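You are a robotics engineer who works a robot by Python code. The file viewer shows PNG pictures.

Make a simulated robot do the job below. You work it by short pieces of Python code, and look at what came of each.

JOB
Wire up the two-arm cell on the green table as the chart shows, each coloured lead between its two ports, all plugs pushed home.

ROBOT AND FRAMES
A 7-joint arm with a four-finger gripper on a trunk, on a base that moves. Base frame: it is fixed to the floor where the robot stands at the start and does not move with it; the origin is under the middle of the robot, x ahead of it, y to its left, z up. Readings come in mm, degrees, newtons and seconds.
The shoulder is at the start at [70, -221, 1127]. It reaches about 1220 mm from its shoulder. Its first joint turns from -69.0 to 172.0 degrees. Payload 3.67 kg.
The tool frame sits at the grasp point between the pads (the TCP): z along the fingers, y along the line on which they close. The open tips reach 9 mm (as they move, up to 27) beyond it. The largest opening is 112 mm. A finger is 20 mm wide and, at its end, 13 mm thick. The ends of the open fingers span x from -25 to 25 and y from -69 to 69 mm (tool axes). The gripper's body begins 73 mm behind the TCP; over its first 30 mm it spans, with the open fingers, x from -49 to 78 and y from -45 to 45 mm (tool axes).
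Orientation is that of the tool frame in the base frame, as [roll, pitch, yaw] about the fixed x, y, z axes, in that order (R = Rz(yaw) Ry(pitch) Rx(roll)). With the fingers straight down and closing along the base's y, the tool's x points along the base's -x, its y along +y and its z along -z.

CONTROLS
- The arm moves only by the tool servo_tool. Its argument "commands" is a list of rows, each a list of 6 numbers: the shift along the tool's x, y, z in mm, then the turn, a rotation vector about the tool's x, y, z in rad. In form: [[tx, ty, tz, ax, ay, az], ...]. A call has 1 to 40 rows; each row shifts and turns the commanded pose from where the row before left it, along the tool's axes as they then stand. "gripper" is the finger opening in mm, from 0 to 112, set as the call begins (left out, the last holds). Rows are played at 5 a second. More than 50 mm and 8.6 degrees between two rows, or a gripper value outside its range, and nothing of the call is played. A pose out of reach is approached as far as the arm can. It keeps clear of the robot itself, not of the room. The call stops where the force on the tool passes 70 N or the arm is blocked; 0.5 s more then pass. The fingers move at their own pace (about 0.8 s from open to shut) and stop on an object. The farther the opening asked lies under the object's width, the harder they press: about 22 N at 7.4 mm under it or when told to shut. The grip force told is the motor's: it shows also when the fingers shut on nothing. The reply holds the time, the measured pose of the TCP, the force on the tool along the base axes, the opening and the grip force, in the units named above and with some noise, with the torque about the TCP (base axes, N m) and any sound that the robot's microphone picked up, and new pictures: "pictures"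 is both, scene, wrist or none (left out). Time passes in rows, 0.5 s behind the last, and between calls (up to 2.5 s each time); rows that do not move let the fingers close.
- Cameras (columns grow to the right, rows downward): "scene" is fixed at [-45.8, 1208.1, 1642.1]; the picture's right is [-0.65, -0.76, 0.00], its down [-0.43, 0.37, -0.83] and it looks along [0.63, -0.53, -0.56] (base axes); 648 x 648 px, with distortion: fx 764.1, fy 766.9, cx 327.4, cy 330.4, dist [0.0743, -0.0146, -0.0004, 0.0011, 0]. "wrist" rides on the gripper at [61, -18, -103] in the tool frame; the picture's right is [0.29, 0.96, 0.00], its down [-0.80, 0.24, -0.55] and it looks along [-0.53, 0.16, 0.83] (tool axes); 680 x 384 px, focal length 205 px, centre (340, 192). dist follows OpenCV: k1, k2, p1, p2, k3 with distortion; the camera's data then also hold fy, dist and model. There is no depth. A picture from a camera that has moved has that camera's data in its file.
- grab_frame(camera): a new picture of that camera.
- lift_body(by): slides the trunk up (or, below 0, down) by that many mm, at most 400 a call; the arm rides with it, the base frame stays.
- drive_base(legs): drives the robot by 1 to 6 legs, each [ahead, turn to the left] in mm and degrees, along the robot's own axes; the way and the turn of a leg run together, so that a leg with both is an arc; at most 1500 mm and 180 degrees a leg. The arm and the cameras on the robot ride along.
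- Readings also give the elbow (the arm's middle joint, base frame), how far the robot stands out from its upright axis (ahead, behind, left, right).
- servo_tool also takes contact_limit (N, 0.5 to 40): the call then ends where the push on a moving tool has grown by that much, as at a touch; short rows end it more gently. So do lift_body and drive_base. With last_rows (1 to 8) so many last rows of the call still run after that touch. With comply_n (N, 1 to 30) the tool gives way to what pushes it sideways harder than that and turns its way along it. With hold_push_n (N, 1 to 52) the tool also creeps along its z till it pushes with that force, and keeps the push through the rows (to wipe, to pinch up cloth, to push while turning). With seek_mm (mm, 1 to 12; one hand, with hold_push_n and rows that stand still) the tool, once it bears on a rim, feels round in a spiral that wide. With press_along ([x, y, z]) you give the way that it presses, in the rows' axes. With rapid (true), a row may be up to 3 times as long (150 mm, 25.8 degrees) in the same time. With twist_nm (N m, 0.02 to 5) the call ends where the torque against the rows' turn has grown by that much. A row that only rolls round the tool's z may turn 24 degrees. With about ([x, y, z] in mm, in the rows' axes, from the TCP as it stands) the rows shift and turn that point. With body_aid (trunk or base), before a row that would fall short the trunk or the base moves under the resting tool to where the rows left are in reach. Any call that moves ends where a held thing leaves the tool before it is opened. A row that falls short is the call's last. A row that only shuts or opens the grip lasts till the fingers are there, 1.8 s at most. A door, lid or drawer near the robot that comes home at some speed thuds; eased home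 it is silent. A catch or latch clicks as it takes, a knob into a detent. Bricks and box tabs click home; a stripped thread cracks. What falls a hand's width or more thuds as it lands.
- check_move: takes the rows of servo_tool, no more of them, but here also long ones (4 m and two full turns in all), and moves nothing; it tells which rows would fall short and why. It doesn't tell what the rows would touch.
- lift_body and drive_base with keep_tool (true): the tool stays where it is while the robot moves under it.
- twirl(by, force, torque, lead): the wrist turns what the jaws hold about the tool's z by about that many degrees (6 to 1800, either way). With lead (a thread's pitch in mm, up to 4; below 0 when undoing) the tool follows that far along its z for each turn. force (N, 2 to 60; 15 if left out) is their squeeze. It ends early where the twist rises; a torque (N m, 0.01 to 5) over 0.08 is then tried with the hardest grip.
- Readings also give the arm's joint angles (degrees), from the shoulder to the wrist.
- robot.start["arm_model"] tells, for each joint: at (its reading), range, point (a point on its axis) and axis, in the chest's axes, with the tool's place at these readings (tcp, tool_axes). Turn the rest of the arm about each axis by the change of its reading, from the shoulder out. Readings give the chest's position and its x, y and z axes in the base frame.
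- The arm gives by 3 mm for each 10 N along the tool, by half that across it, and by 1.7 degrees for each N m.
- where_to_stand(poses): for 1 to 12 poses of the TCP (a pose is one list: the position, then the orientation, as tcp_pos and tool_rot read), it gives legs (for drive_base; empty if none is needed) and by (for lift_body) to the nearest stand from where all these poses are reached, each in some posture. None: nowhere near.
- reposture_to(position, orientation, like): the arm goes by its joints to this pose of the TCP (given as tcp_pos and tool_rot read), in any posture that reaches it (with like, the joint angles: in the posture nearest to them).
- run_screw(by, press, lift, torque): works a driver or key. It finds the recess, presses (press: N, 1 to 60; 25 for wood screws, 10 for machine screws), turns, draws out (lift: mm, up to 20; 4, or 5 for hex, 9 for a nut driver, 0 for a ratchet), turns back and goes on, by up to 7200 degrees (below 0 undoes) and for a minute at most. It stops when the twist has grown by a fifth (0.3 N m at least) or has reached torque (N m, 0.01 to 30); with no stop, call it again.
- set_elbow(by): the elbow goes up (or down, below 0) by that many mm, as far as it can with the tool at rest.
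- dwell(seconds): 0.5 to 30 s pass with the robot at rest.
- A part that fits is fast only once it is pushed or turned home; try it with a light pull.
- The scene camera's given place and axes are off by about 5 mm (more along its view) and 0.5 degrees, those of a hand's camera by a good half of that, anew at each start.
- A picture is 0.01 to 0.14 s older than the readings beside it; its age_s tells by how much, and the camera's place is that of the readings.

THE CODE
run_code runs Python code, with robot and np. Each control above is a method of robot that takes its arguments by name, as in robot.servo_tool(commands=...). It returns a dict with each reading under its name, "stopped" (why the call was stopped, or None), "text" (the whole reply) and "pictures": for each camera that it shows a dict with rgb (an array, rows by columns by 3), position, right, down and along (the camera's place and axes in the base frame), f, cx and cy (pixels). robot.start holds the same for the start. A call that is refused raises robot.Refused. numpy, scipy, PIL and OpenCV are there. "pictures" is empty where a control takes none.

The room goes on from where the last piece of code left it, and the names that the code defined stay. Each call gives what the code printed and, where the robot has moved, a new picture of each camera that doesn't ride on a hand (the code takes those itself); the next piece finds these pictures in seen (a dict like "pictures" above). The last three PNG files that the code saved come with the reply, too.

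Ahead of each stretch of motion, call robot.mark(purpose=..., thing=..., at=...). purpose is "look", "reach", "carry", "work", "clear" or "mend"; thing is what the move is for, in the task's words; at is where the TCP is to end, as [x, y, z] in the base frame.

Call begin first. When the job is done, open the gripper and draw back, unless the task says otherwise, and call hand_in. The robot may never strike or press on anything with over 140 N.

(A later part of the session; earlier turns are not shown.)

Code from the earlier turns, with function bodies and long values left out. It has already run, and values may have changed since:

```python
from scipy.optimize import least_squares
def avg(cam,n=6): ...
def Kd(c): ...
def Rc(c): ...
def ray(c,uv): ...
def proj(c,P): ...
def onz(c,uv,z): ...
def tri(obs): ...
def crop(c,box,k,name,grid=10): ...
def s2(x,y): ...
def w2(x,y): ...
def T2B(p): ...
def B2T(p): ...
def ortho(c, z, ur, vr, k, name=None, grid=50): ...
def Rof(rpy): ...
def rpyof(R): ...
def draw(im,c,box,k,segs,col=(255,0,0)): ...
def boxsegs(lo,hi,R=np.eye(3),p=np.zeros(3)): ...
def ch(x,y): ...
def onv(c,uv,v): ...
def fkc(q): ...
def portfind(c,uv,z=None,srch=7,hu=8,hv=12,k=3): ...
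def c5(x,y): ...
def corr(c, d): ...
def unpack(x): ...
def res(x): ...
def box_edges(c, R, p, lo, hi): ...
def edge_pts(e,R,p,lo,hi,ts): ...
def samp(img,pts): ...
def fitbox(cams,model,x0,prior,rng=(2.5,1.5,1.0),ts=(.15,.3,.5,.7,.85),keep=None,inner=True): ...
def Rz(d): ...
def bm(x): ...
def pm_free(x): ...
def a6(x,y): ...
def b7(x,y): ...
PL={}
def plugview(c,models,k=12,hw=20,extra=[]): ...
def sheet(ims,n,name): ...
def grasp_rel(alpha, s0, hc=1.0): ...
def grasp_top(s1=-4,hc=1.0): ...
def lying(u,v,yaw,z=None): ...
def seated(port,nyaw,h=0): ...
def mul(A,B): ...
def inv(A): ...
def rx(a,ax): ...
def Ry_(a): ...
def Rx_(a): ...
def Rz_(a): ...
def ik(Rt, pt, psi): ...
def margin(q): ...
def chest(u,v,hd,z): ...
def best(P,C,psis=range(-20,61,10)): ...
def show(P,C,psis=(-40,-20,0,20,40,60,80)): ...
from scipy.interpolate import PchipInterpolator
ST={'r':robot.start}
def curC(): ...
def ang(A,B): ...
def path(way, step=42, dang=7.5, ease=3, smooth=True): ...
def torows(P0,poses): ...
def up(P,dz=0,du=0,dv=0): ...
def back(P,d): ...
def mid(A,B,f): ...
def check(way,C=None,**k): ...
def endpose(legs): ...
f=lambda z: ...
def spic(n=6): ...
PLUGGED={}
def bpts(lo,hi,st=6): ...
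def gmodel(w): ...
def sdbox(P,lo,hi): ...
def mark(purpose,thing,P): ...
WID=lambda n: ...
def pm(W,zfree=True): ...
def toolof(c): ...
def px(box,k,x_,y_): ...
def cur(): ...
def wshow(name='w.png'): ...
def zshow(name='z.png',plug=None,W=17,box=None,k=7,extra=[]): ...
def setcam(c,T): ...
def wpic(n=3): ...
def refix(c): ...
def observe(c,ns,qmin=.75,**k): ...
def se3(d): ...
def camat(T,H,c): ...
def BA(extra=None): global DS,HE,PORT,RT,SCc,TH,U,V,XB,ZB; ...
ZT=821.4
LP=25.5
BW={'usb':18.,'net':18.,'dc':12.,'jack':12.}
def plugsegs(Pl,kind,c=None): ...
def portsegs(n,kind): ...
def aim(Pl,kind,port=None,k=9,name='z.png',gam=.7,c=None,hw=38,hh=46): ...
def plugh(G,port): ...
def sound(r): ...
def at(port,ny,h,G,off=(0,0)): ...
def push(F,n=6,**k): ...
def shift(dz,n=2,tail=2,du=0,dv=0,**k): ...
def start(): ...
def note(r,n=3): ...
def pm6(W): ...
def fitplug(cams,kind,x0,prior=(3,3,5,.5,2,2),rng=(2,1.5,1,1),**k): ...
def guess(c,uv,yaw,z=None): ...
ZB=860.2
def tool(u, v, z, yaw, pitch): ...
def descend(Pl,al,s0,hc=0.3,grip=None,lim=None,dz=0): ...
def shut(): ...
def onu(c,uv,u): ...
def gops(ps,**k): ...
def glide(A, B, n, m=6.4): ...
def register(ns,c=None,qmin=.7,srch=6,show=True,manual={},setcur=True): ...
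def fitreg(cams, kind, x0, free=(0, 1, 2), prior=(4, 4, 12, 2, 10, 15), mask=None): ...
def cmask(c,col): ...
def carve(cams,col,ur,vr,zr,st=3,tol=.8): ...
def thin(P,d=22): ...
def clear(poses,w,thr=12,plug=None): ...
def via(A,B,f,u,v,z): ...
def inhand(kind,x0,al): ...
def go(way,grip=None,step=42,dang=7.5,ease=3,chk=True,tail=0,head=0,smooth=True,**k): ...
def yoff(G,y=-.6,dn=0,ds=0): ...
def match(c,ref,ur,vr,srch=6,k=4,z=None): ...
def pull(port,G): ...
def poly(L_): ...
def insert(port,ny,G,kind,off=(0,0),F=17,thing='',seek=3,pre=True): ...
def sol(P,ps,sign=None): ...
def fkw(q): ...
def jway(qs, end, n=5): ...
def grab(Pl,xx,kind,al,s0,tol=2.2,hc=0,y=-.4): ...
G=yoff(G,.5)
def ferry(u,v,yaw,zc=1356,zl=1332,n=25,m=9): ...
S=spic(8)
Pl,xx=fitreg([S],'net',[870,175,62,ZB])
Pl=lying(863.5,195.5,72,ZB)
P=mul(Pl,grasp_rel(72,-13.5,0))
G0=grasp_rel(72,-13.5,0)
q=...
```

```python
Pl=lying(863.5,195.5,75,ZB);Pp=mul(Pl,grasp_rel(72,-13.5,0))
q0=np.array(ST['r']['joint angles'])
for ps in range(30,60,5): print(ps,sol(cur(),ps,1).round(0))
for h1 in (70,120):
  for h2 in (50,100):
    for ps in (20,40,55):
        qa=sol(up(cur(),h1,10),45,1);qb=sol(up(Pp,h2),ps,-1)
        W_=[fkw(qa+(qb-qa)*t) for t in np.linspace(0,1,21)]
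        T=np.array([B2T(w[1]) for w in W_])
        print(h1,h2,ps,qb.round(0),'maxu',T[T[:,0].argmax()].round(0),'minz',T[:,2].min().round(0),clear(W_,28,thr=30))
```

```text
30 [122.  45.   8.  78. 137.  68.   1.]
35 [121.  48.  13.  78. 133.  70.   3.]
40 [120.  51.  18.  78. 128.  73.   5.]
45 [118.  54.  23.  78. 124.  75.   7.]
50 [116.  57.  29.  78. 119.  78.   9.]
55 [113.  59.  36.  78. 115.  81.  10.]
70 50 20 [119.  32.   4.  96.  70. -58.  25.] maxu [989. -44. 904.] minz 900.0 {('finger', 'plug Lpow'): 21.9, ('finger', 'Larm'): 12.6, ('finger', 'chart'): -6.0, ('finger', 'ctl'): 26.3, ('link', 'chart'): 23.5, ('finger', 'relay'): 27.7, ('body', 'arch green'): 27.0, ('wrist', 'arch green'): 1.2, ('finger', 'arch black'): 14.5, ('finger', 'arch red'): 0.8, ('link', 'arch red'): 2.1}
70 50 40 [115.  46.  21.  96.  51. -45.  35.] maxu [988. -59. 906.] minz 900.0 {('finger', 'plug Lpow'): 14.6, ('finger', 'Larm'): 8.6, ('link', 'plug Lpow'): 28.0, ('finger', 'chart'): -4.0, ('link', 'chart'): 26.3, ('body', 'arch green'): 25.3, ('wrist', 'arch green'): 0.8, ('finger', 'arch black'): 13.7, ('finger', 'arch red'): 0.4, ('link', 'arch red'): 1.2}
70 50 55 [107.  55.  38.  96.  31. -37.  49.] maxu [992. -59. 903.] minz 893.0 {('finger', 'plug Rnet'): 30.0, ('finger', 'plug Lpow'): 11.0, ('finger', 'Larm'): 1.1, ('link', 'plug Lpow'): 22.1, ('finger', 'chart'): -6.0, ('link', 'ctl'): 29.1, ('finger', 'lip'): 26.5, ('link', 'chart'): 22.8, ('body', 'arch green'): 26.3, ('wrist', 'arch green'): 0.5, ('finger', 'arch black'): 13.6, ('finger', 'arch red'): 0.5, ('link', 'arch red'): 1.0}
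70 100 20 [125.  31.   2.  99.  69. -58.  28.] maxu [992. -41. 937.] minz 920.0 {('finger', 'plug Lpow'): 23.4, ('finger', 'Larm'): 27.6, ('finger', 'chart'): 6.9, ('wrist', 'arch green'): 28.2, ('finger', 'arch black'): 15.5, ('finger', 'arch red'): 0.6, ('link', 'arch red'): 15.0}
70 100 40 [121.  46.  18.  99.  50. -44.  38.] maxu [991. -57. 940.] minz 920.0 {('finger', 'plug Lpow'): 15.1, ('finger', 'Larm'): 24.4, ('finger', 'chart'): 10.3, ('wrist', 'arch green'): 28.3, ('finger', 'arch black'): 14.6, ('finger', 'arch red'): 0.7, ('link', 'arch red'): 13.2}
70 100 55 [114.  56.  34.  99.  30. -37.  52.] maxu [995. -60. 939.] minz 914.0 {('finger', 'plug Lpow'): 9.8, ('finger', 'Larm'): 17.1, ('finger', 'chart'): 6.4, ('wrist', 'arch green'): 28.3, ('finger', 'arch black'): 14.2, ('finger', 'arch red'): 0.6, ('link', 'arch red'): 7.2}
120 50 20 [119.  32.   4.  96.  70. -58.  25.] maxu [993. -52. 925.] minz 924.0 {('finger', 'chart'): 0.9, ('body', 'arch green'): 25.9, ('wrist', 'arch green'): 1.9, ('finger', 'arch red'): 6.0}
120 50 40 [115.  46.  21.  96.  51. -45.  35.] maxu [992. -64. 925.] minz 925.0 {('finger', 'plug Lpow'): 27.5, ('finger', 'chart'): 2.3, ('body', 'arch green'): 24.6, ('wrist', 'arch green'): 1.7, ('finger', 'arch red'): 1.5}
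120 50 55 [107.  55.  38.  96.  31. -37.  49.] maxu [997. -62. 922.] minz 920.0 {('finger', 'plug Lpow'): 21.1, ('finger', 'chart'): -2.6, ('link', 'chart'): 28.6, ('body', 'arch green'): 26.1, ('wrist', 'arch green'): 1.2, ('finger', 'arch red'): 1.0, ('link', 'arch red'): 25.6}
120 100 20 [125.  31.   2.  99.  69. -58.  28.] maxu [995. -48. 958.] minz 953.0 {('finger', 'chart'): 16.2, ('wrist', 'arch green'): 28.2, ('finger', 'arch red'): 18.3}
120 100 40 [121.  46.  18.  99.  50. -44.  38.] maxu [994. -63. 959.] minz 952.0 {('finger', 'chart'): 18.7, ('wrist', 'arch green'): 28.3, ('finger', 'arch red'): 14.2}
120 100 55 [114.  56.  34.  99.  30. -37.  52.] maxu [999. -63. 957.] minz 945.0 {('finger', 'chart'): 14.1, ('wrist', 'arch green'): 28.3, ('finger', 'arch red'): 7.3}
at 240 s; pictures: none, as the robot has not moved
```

```python
pre=back(up(Pp,42),8)
P1=up(cur(),65,5)
qa=sol(P1,52,1);qe=sol(up(pre,25),35,-1);print(qa.round(0),qe.round(0))
def jpath(qs,n=4):
    qs=np.array(qs,float);t=np.r_[0,np.cumsum(np.abs(np.diff(qs,axis=0)).max(1))]
    f=PchipInterpolator(t,qs);return [fkw(f(s_)) for s_ in np.linspace(0,t[-1],n*(len(qs)-1)+1)[1:]]
for qm in ([130,52,20,104,88,0,20],[134,50,18,106,85,0,20],[132,54,24,100,90,10,18]):
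    W_=[up(cur(),30,3),P1]+jpath([qa,qm,qe],5)+[pre]
    print(np.array([B2T(w[1]) for w in W_]).round(0).tolist())
    print(clear(path([cur()]+W_,15,4)[3:],28,thr=30))
    n,r=check(W_,step=42,dang=7.5);print(n,r['text'])
```

```text
[122.  57.  27.  79. 120.  83.   9.] [119.  43.  15.  97.  55. -48.  33.]
[[793.0, -220.0, 919.0], [795.0, -220.0, 954.0], [821.0, -171.0, 949.0], [845.0, -123.0, 946.0], [867.0, -77.0, 949.0], [887.0, -33.0, 956.0], [904.0, 8.0, 971.0], [917.0, 45.0, 992.0], [924.0, 78.0, 1013.0], [915.0, 111.0, 1012.0], [890.0, 140.0, 993.0], [853.0, 158.0, 962.0], [853.0, 158.0, 937.0]]
{('finger', 'plug Rpow'): 20.6, ('finger', 'plug Rnet'): 14.3, ('link', 'arch green'): 26.1, ('body', 'arch green'): 21.4, ('wrist', 'arch green'): 0.1, ('finger', 'arch black'): 0.9, ('link', 'arch black'): 26.9, ('finger', 'arch red'): 28.1}
20 every row is in reach
[[793.0, -220.0, 919.0], [795.0, -220.0, 954.0], [824.0, -170.0, 961.0], [849.0, -121.0, 968.0], [870.0, -73.0, 975.0], [888.0, -26.0, 985.0], [902.0, 19.0, 1001.0], [913.0, 60.0, 1023.0], [917.0, 96.0, 1043.0], [907.0, 126.0, 1035.0], [885.0, 148.0, 1004.0], [853.0, 158.0, 962.0], [853.0, 158.0, 937.0]]
{('finger', 'plug Rpow'): 20.4, ('finger', 'plug Rnet'): 14.0, ('link', 'arch green'): 29.1, ('body', 'arch green'): 21.4, ('wrist', 'arch green'): 0.1, ('finger', 'arch black'): 0.7, ('link', 'arch black'): 26.6}
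20 every row is in reach
[[793.0, -220.0, 919.0], [795.0, -220.0, 954.0], [836.0, -178.0, 964.0], [871.0, -133.0, 977.0], [902.0, -88.0, 992.0], [927.0, -44.0, 1011.0], [948.0, -5.0, 1034.0], [965.0, 26.0, 1061.0], [966.0, 62.0, 1066.0], [947.0, 100.0, 1048.0], [908.0, 135.0, 1011.0], [853.0, 158.0, 962.0], [853.0, 158.0, 937.0]]
{('finger', 'plug Rpow'): 20.9, ('finger', 'plug Rnet'): 14.8, ('body', 'arch green'): 21.4, ('wrist', 'arch green'): 0.1, ('finger', 'arch black'): 1.2, ('link', 'arch black'): 27.3}
20 every row is in reach
at 240 s; pictures: scene
```

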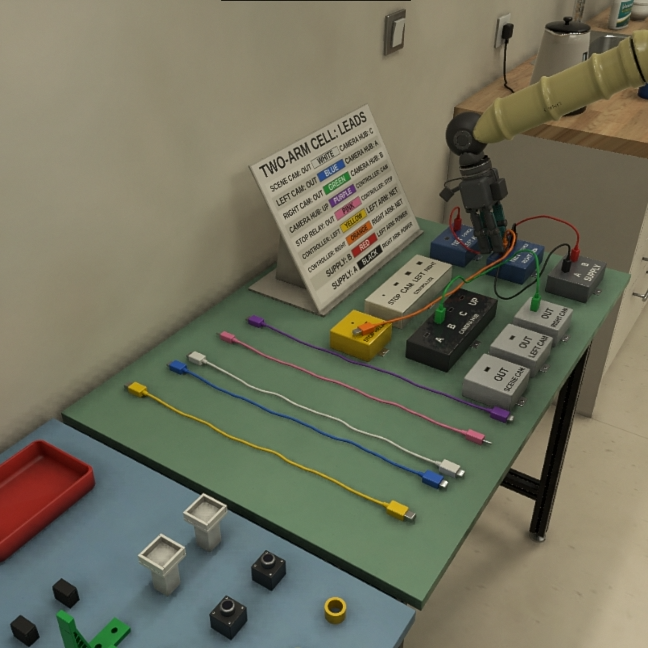

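```python
P1=up(cur(),85,12);qa=sol(P1,52,1)
W_=[up(cur(),30,4),P1]+jpath([qa,[134,50,18,106,85,0,20],qe],5)[1:]+[pre]
mark('reach','second plug of the orange lead',Pp)
r=go(W_,grip=28,head=2,tail=2)
S=spic(6)
if r:
    Pl,xx=fitreg([ST['W']],'net',[863.5,195.5,64,ZB]);aim(Pl,'net',k=7);wshow()
```

```text
t 246.5 tcpT [854.02 156.24 937.3 ] F [-0.2   0.37  0.2 ] M [-0.01 -0.02  0.01] open 28.0 gf 0.0 q [ 61  65 102  96 154  37 -88] stop None ['mean force: [-0.12, -0.22, -0.63]']
   rows 26 err [ 0.55 -1.81  0.6 ] [-0.06 -0.2  -0.01] chest [-52.1, 345.3, 1245.2]
   fit [863.26 197.6   70.08 860.2    0.     0.  ] 0.7
at 246 s; pictures: scene, z.png, w.png
```

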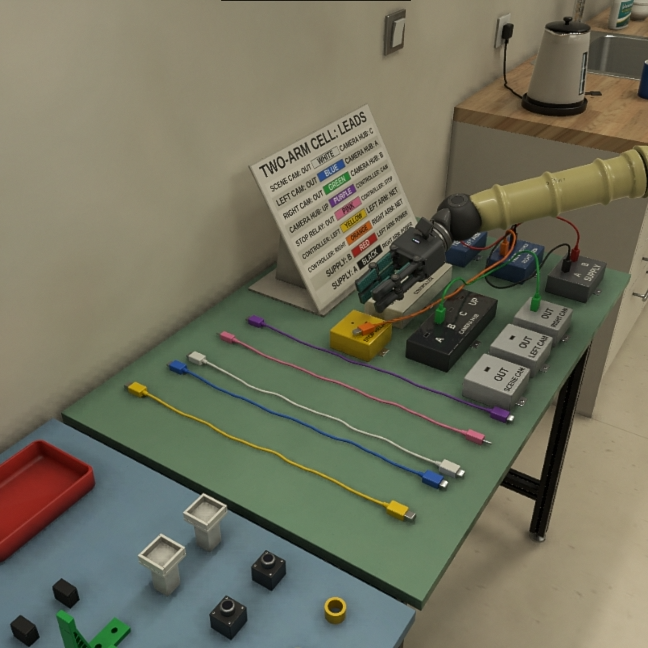

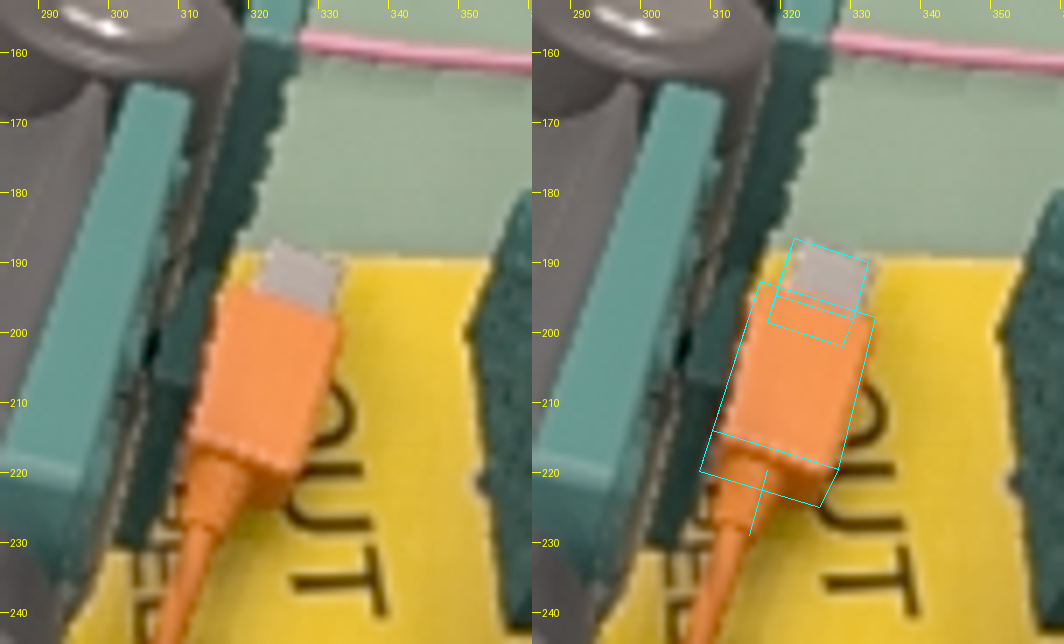

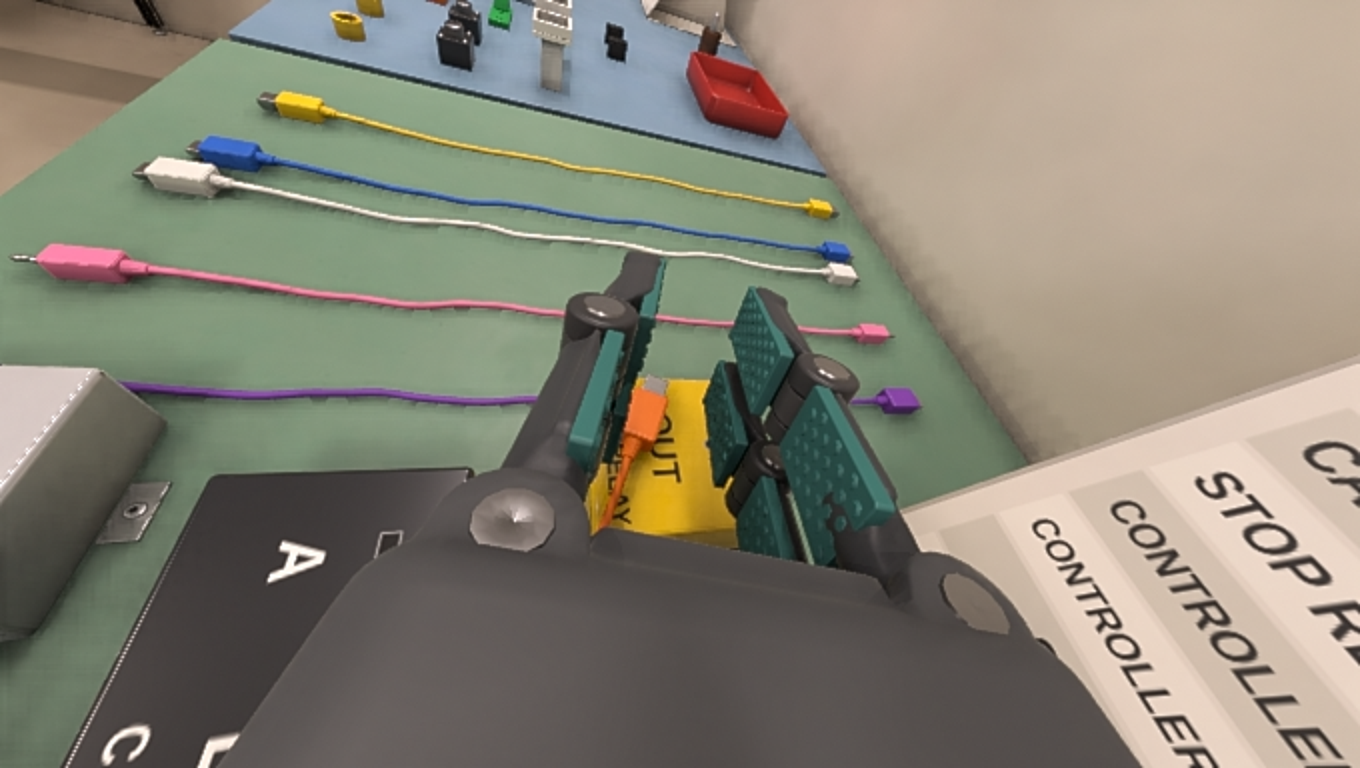

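```python
c=ST['W']
def cornerfit(c,kind,obs,x0,free=(0,1,2)):
    # obs: list of (point in plug frame, pixel)
    x=np.r_[x0,[ZT,0,0][len(x0)-3:]].astype(float);free=list(free)
    def rf(z):
        y=x.copy();y[free]=z;R,p=pm6(BW[kind])(y)[:2]
        return np.r_[(np.atleast_2d(proj(c,np.array([o[0] for o in obs],float)@R.T+p))-np.array([o[1] for o in obs])).ravel(),(z-x[free])/np.array([20,20,40,3,10,15])[free]]
    s_=least_squares(rf,x[free]);x[free]=s_.x;print('   cornerfit',x,s_.fun.round(1));return pm6(BW[kind])(x)[:2],x
px=lambda X,Y:(284+X/7-.5,152+Y/7-.5)
box=aim(Pl,'net',k=7);print(box)
px=lambda X,Y:(box[0]+X/7-.5,box[1]+Y/7-.5)
obs=[((0,8.2,5.2),px(222,284)),((0,-8.2,5.2),px(340,320)),((-LP,8.2,5.2),px(186,440)),((-LP,-8.2,5.2),px(303,476))]
Pl,xx=cornerfit(c,'net',obs,[863.5,195.5,66,ZB])
Pl2,xx2=cornerfit(c,'net',obs,[863.5,195.5,66,ZB],free=(0,1,2,3,4,5))
aim(Pl,'net',k=7)
```

```text
(285, 153, 361, 245)
   cornerfit [862.54 197.06  71.89 860.2    0.     0.  ] [ 0.5  0.5 -0.4  0.  -0.4 -0.1  0.3 -0.4 -0.   0.1  0.1]
   cornerfit [862.34 197.33  72.29 860.46  -1.52   2.28] [ 0.5  0.1 -0.5 -0.1 -0.3  0.   0.3 -0.1 -0.1  0.1  0.2  0.1 -0.2  0.2]
at 246 s; pictures: z.png
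```

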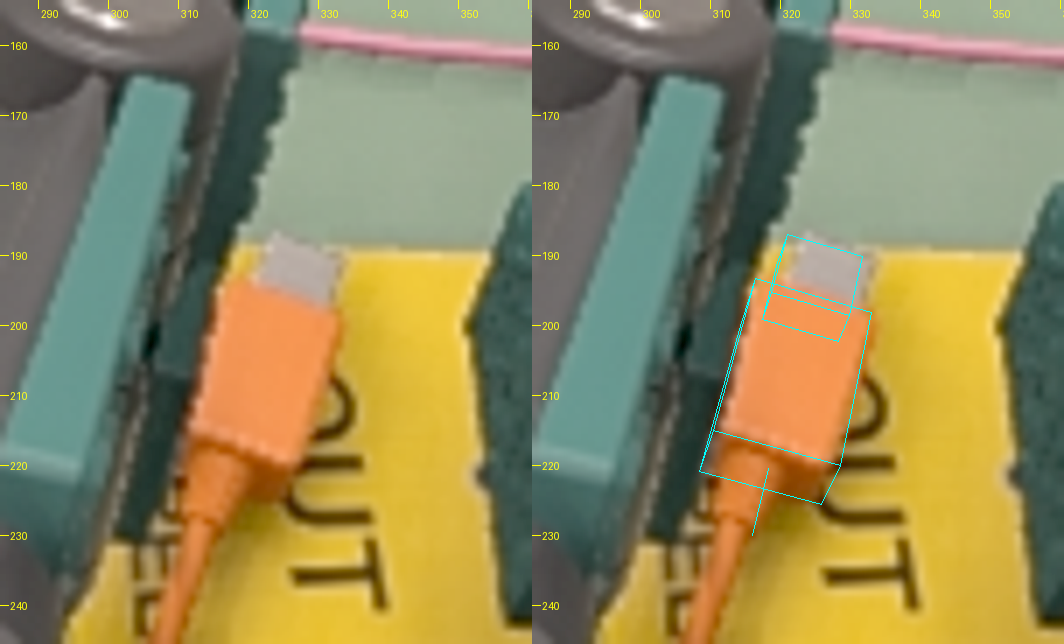

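```python
Pl=lying(862.1,197.7,74,ZB)
print(clear([mul(Pl,grasp_rel(72,-13.5,0))],28,thr=20))
descend(Pl,72,-13.5,0)
G,c_=inhand('net',[863,197.3,69,ZB],72)
```

```text
{('finger', 'relay'): 0.0, ('link', 'relay'): 10.1, ('body', 'hub'): 19.4, ('body', 'ctl'): 11.1, ('body', 'plug B'): 14.1, ('body', 'arch green'): 16.6, ('wrist', 'arch green'): 4.2}
t 248.1 tcpT [851.38 168.08 894.  ] F [-0.01  0.32  0.  ] M [-0.02  0.04  0.01] open 28.0 gf 0.0 q [ 52  62 110  94 149  36 -88] stop None ['mean force: [-0.01, 0.14, 0.06]']
   rows 8 err [-2.13  0.34  1.77] [ 0.43 -0.2  -0.08] chest [-51.9, 345.2, 1245.6]
   fit [862.78 198.27  65.76 860.2    0.     0.  ] 0.55
   corner in plug frame [-14.86   0.68  -3.79] yaw off 8.7
at 248 s; pictures: scene, z0.png
```

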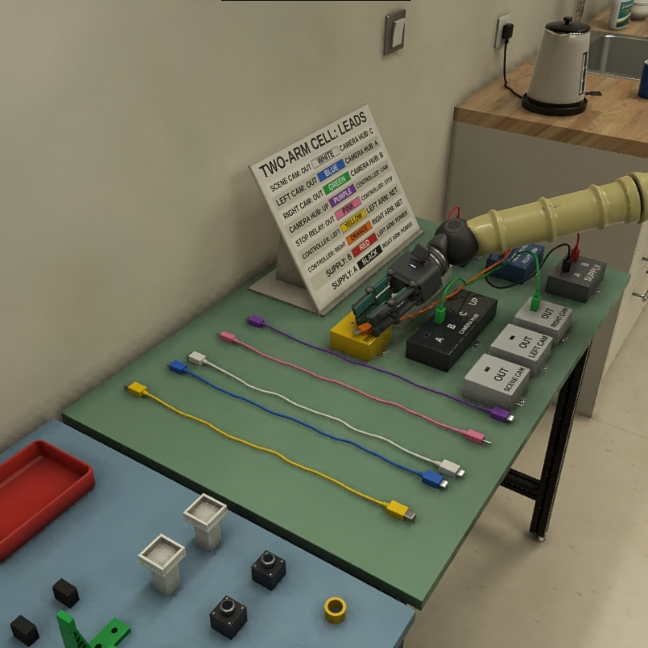

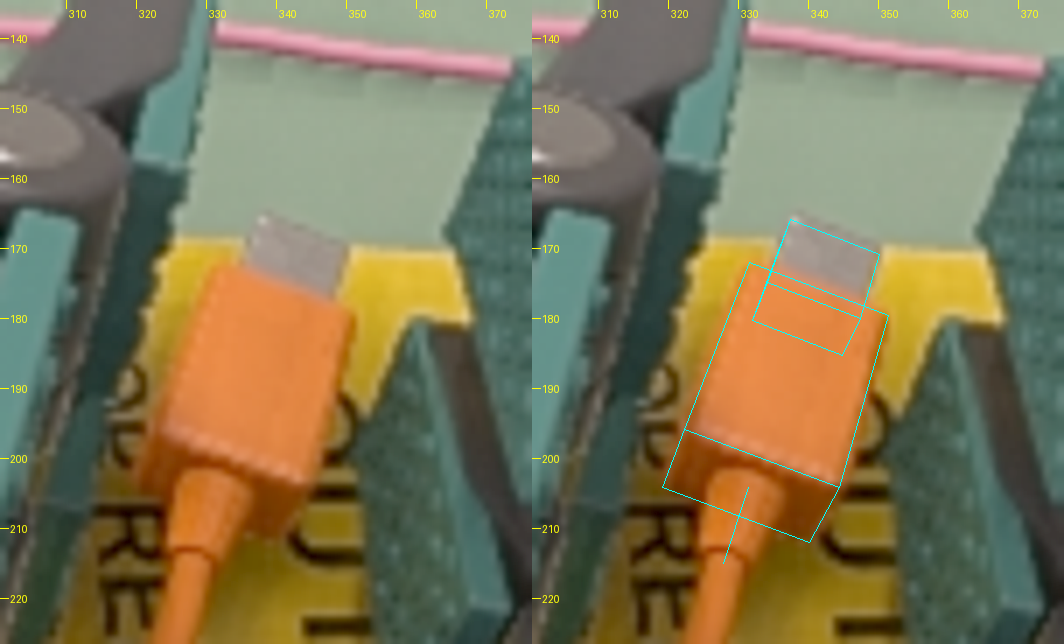

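```python
shut();G=yoff(G,-.2);aim(mul(cur(),inv(G)),'net',k=7)
for ps in (20,40,60,80): print(ps,sol(at('right',0,15,G),ps,1).round(0))
print(clear([at('right',0,0,G)],18,thr=20))
```

```text
t 248.9 tcpT [851.66 167.27 894.1 ] F [-0.03 -0.1  -0.9 ] M [-0.   -0.01 -0.03] open 17.9 gf 21.9 q [ 52  62 110  94 149  36 -88] stop None ['mean force: [0.04, 0.01, 0.12]']
20 [114.  29.   9.  64. 154.  69.  -1.]
40 [110.  38.  29.  64. 134.  75.   9.]
60 [101.  46.  52.  64. 116.  84.  15.]
80 [ 87.  50.  80.  64. 100.  95.  19.]
{('finger', 'ctl'): 5.8}
at 249 s; pictures: scene, z.png
```

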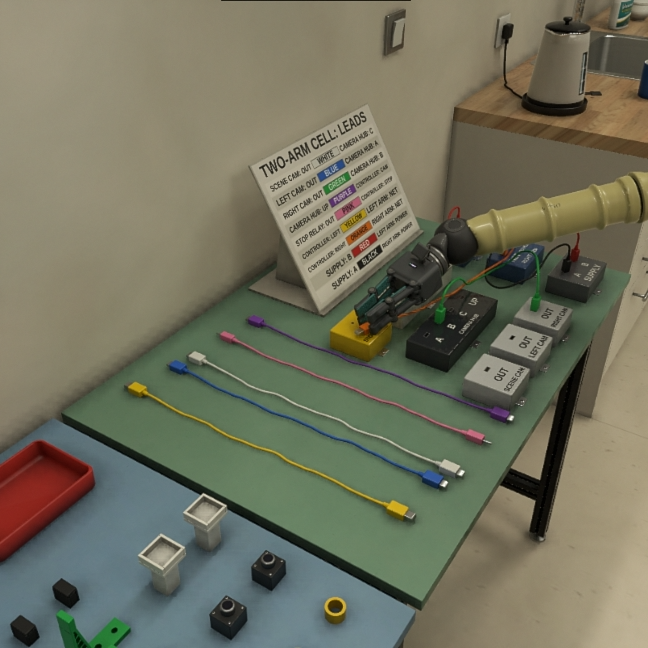

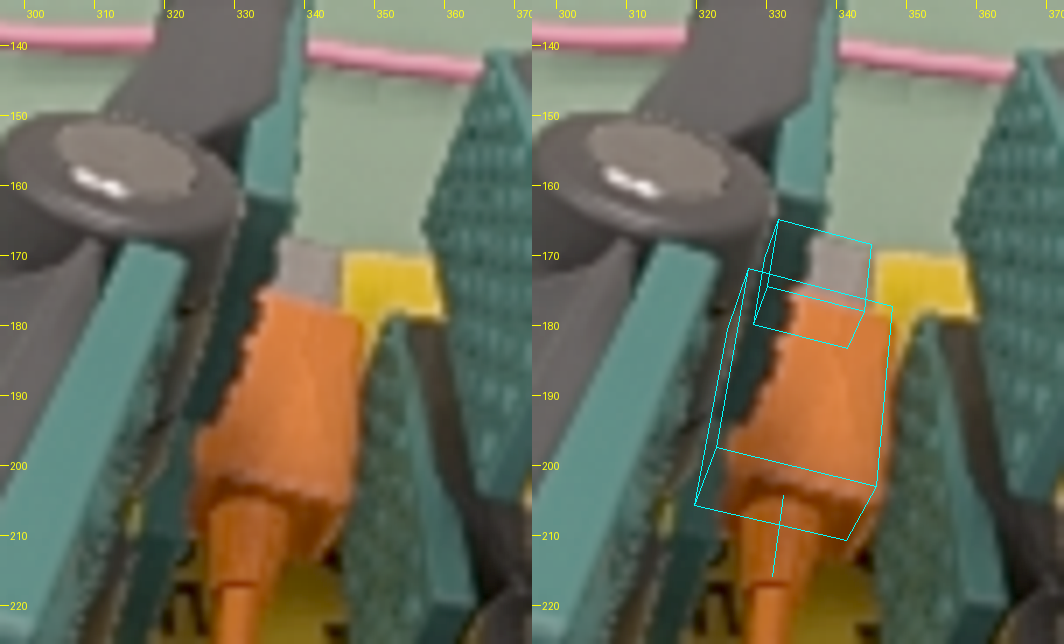

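```python
G=yoff(G,.3,0,-1)
A=start();B=at('right',0,20,G);print(B2T(B[1]))
W_=[up(A,22,0,-6),via(A,B,.2,862,115,985),via(A,B,.62,890,10,1070),via(A,B,.95,915,-92,1070),up(B,60,0,-4),B]
print(clear(path([A]+W_,15,4)[2:],18,thr=25,plug=G))
mark('carry','orange lead plug to CONTROLLER RIGHT',at('right',0,1,G))
r=go(W_,tail=3,step=36)
if r: aim(mul(cur(),inv(G)),'net','right',k=7);wshow()
```

```text
[919.79 -91.22 911.73]
{('finger', 'ctl'): 23.9, ('body', 'arch green'): 11.5, ('wrist', 'arch green'): 1.4}
t 254.0 tcpT [919.79 -91.37 911.4 ] F [0.53 0.37 0.2 ] M [-0.01 -0.01 -0.02] open 17.9 gf 21.8 q [ 91  50  72  64 104  92  18] stop None ['mean force: [0.35, -0.01, -0.57]']
   rows 25 err [ 0.   -0.14 -0.33] [0.15 0.1  0.15] chest [-52.2, 345.1, 1248.4]
at 254 s; pictures: scene, z.png, w.png
```

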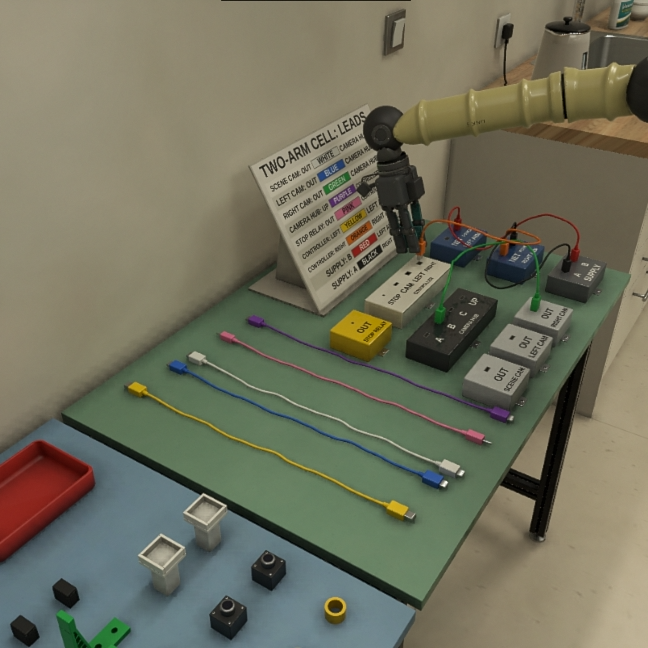

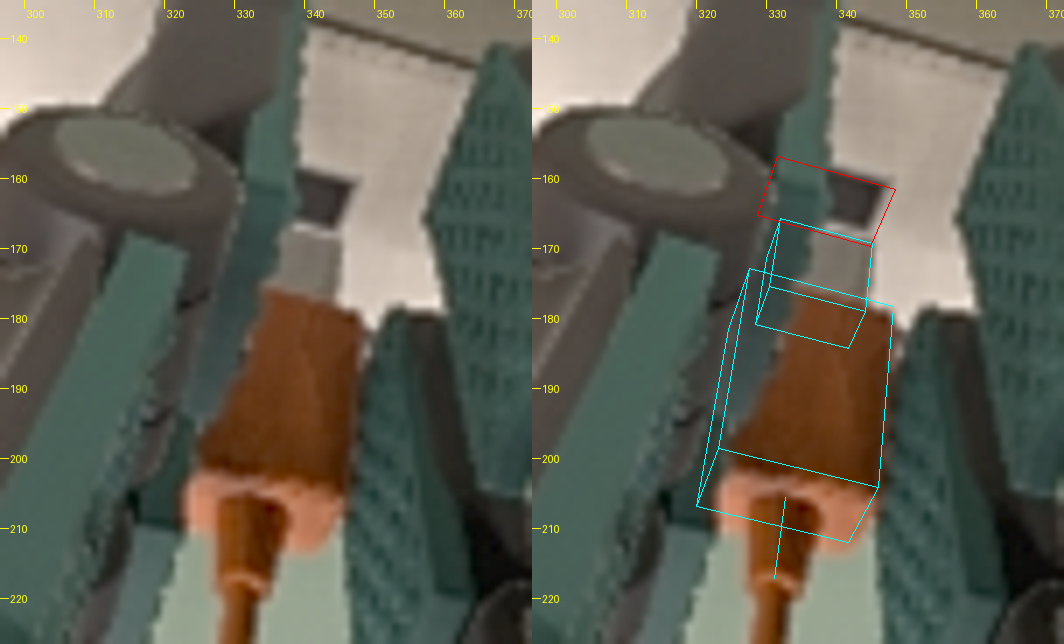

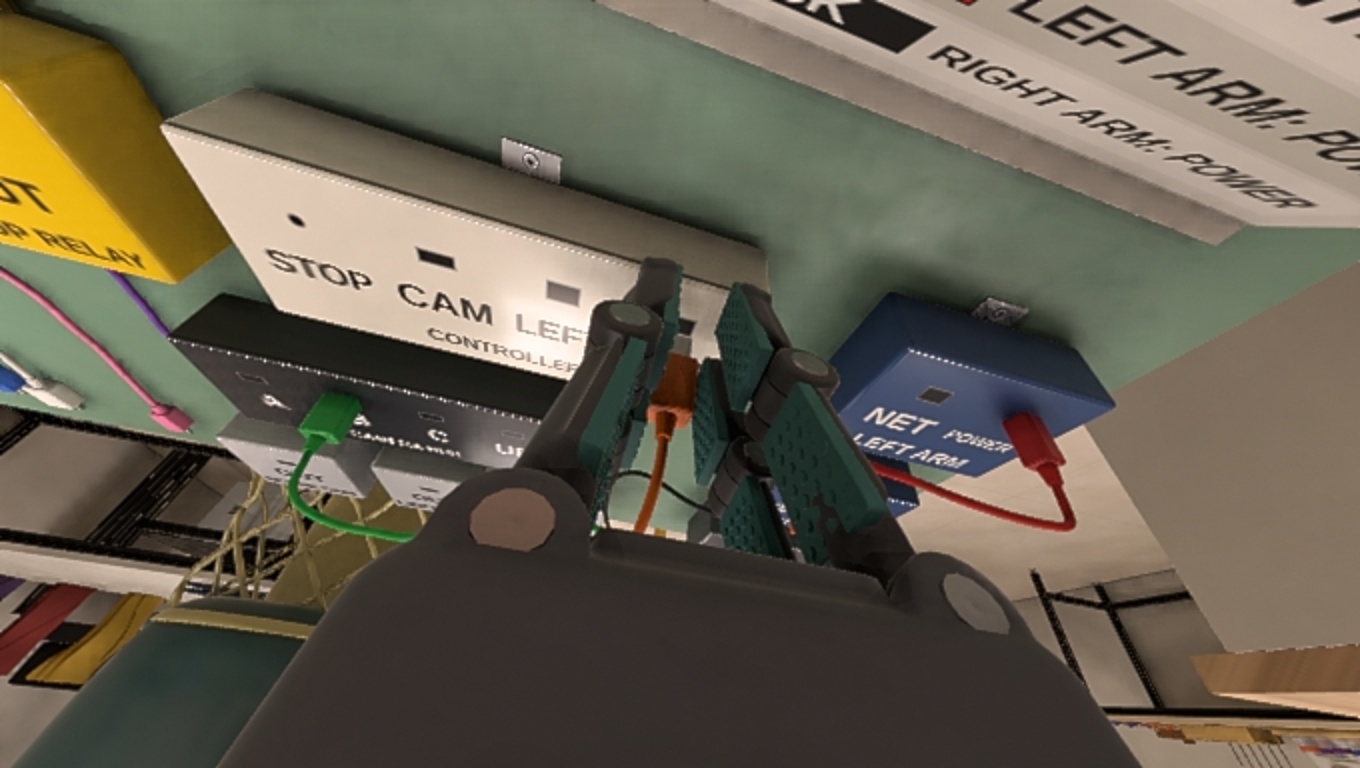

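```python
cmd=ST['cmd'];c=register(['stop','cam','left','Lnet'],srch=4)
d=B2T(c['tool'][1]-c['tool0'][1]);print(d)
G=yoff(G,0,0,-.5)
aim(mul(cur(),inv(G)),'net','right',k=7)
```

```text
stop [1.75 0.01] 0.99 
   cam [1.64 0.02] 1.0 
   left [1.54 0.02] 0.95 
   Lnet [1.08 0.79] 0.94 
   correction [-1.07 -0.06  0.34 -0.05 -0.    0.18] res [ 0.1  0.  -0.   0.  -0.1 -0.   0.1  0. ]
[-1.07 -0.06  0.34]
at 254 s; pictures: reg.png, z.png
```

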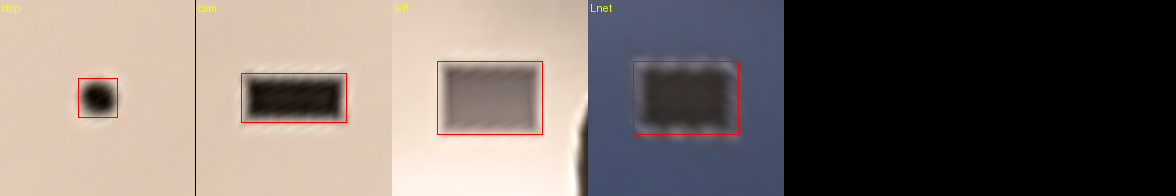

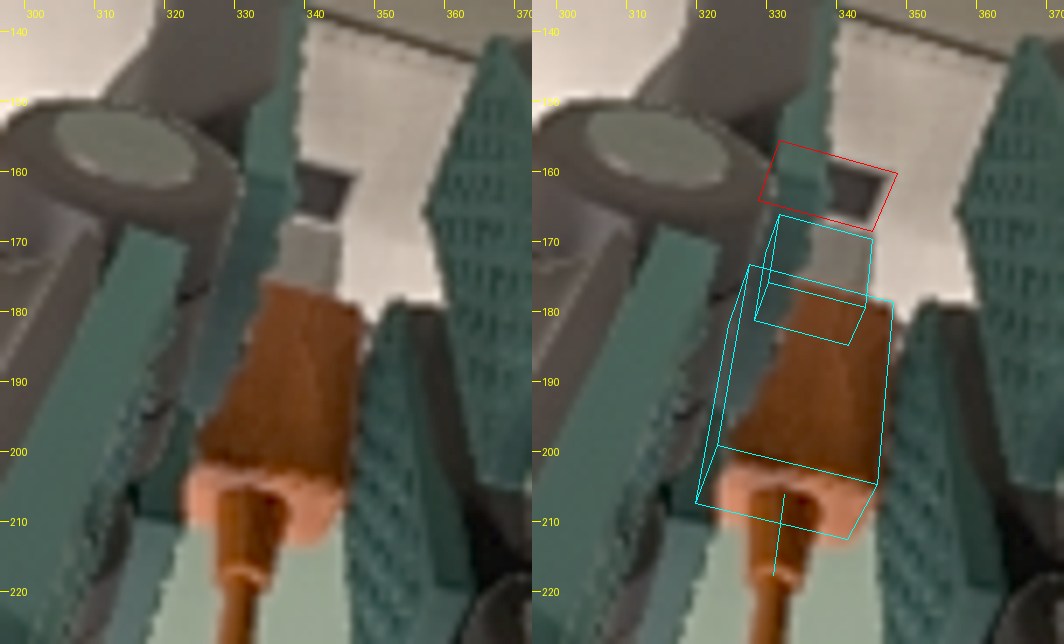

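```python
ok=insert('right',0,G,'net',off=(.3,0),thing='orange lead plug into CONTROLLER RIGHT')
aim(mul(cur(),inv(G)),'net','right',k=7)
S=spic(6);crop(S,(380,170,620,350),5,'s.png')
```

```text
t 254.7 tcpT [920.66 -90.89 905.8 ] F [ 1.3  -0.18  0.3 ] M [-0.03  0.01  0.01] open 17.9 gf 22.2 q [ 91  49  72  64 104  92  18] stop None []
   rows 2 err [0.57 0.33 0.07] [0.15 0.1  0.15] chest [-52.1, 345.0, 1248.4]
t 258.4 tcpT [921.93 -91.9  887.5 ] F [-0.85  1.71  2.  ] M [ 0.07  0.05 -0.05] open 17.9 gf 21.6 q [ 89  47  71  59 106  94  16] stop stopped in row 3: it sank and bears again, or is held from two sides; the commanded pose is now the measured one ['mean force: [0.35, -0.28, 6.76]', 'the tool went since the first touch: [0.7, 0.5, -12.7]', 'heard: snap', 'stopped in row 3: it sank and bears again, or is held from two sides; the commanded pose is now the measured one']
   plug face rel. port [ 0.3  -0.55 -1.95]
t 259.3 tcpT [922.   -92.02 887.5 ] F [-5.62  3.55 -3.9 ] M [ 0.14  0.   -0.1 ] open 17.9 gf 21.4 q [ 89  47  71  59 106  94  16] stop None ['mean force: [-5.96, 2.38, -3.86]']
   plug face rel. port [ 0.32 -0.6  -1.89]
HOME
at 259 s; pictures: scene, z.png, s.png
```

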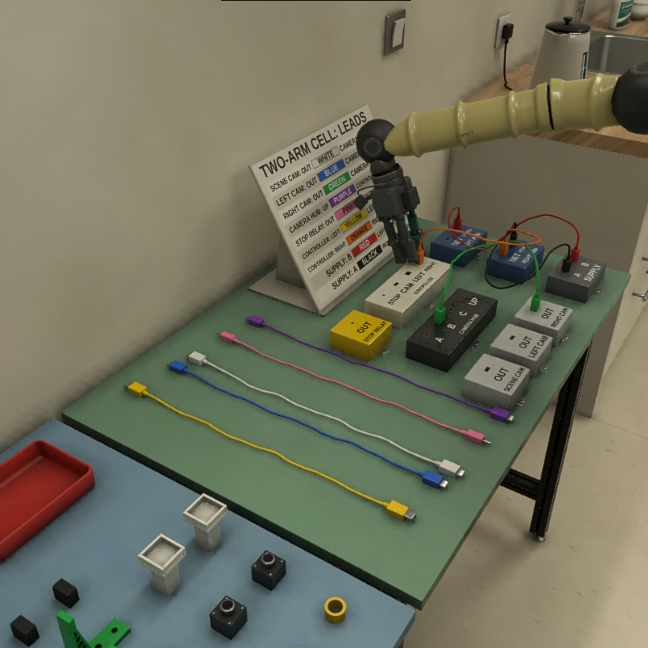

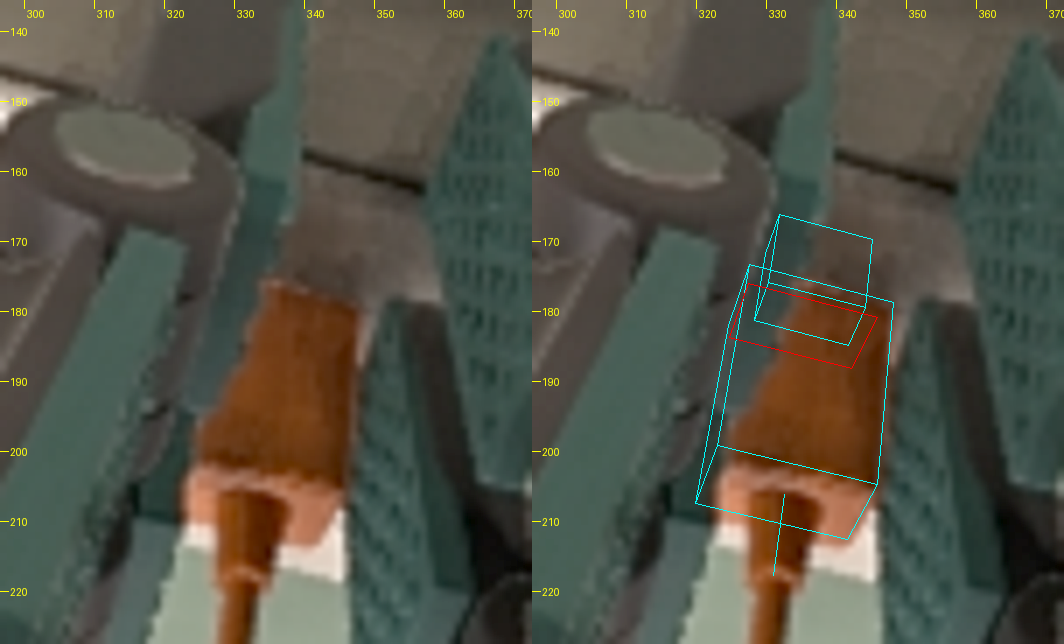

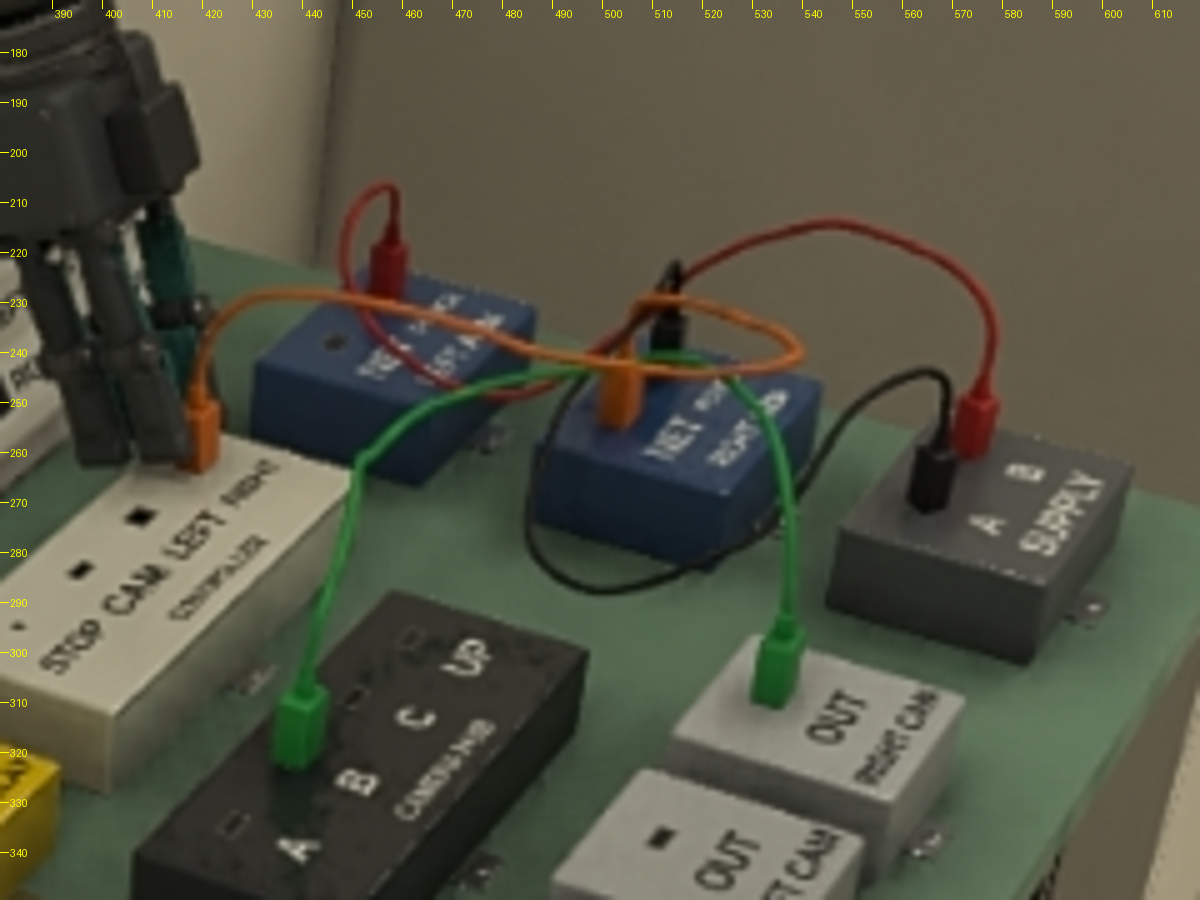

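```python
PLUGGED['right']='orange'
import linecache
ks=[k for k in linecache.cache if not k.endswith('.py') or 'piece' in k or 'code' in k.split('/')[-1]]
print(len(ks),ks[-25:])
print(register.__code__.co_filename,ferry.__code__.co_filename,cornerfit.__code__.co_filename)
```

```text
106 ['code81', 'code82', 'code83', 'code84', 'code85', 'code86', 'code87', 'code88', 'code89', 'code90', 'code91', 'code92', 'code93', 'code94', 'code95', 'code96', 'code97', 'code98', 'code99', 'code100', 'code101', 'code102', 'code103', 'code104', 'code105']
code44 code86 code99
at 259 s; pictures: none, as the robot has not moved
```

```python
print(PL['orange_n'],PL['orange_f'],PL['yellow_n'],PL['yellow_f'])
S=spic(8)
for k_ in ('yellow_f','yellow_n'):
    print(k_);fitreg([S],'net',np.r_[PL[k_][:3]])
G=grasp_rel(72,-13.5,0);Pl=lying(*PL['yellow_f'][:3]);P=mul(Pl,G);pre=up(P,40,-8)
for nm,Q in (('pre',pre),('P',P),('Lnet',at('Lnet',0,10,G))):
    print(nm,clear([Q],28,thr=25))
    for ps in (20,35,50,65,80): print('  ',ps,None if (q:=sol(Q,ps,1)) is None else q.round().astype(int))
A=cur()
W_=[up(A,30,3),up(A,75,6,8),via(A,pre,.25,935,70,1030),via(A,pre,.6,1000,300,1010),via(A,pre,.92,1075,470,935),pre]
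ps=path([A]+W_,46,7.5);print(len(ps),clear(path([A]+W_,15,4)[3:],28,thr=35));print(robot.check_move(commands=torows(A,ps))['text'])
```

```text
[613.19 537.93 183.05 821.4   -0.     0.  ] [1129.19  559.48   -0.44  821.4    -0.      0.  ] [607.94 495.38 181.08 821.4    0.     0.  ] [1124.81  499.46   -1.17  821.4    -0.      0.  ]
yellow_f
   fit [1124.3   498.69   -3.02  821.4     0.      0.  ] 0.27
yellow_n
   fit [609.2 494.6 181.7 821.4   0.    0. ] 0.41
pre {}
   20 [101 -10  21  67  34  49 143]
   35 [ 98  -3  34  67  28  54 134]
   50 [ 93   3  46  67  21  57 124]
   65 [ 86   8  60  67  14  60 115]
   80 [ 79  11  73  67   6  61 105]
P {('finger', 'table'): 0.0, ('link', 'table'): 10.1, ('body', 'table'): 11.1}
   20 [ 97 -11  20  62  33  48 144]
   35 [ 94  -4  33  62  26  52 135]
   50 [ 89   1  46  62  19  55 125]
   65 [ 83   6  59  62  12  58 116]
   80 [ 76   9  73  62   4  59 107]
Lnet {('finger', 'Larm'): 13.6, ('finger', 'plug Lpow'): 14.0, ('link', 'plug Lpow'): 17.5, ('finger', 'arch red'): 5.7, ('link', 'arch red'): 5.5}
   20 [109  35   9  53 152  74 -10]
   35 [107  41  24  53 137  78  -4]
   50 [102  47  41  53 123  83   0]
   65 [ 94  51  61  53 110  89   3]
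   80 [84 53 82 53 97 96  5]
19 {('finger', 'plug right'): 13.9, ('cam', 'chart'): 34.2}
every row is in reach
at 259 s; pictures: scene
```

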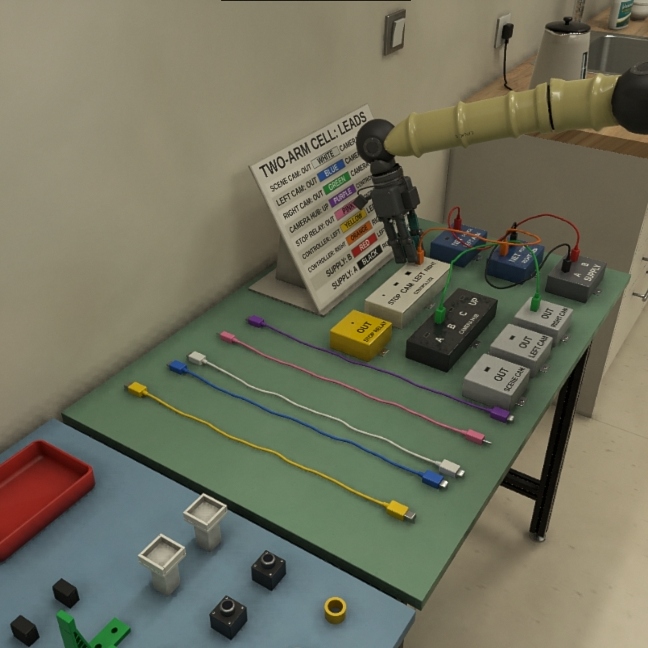

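```python
W_=[up(A,30,3),up(A,75,2,8),via(A,pre,.25,925,75,1030),via(A,pre,.6,990,305,1010),via(A,pre,.92,1075,470,935),pre]
mark('reach','yellow lead',P)
r=go(W_,grip=28,head=2,tail=2,step=44)
if r:
    Pl,xx=fitreg([ST['W']],'net',np.r_[PL['yellow_f'][:3]+[1.5,1,0]]);aim(Pl,'net',k=7);wshow()
```

```text
t 265.7 tcpT [1085.66  501.03  895.6 ] F [ 0.27 -0.5  -0.8 ] M [-0.02  0.01  0.  ] open 27.9 gf 0.0 q [ 82  10  67  67  10  61 109] stop None ['mean force: [0.3, 0.17, -0.15]']
   rows 24 err [0.01 0.93 2.17] [ 0.18 -0.2  -0.19] chest [-53.2, 345.8, 1250.0]
   fit [1128.12  499.77    0.2   821.4     0.      0.  ] 0.33
at 266 s; pictures: scene, z.png, w.png
```

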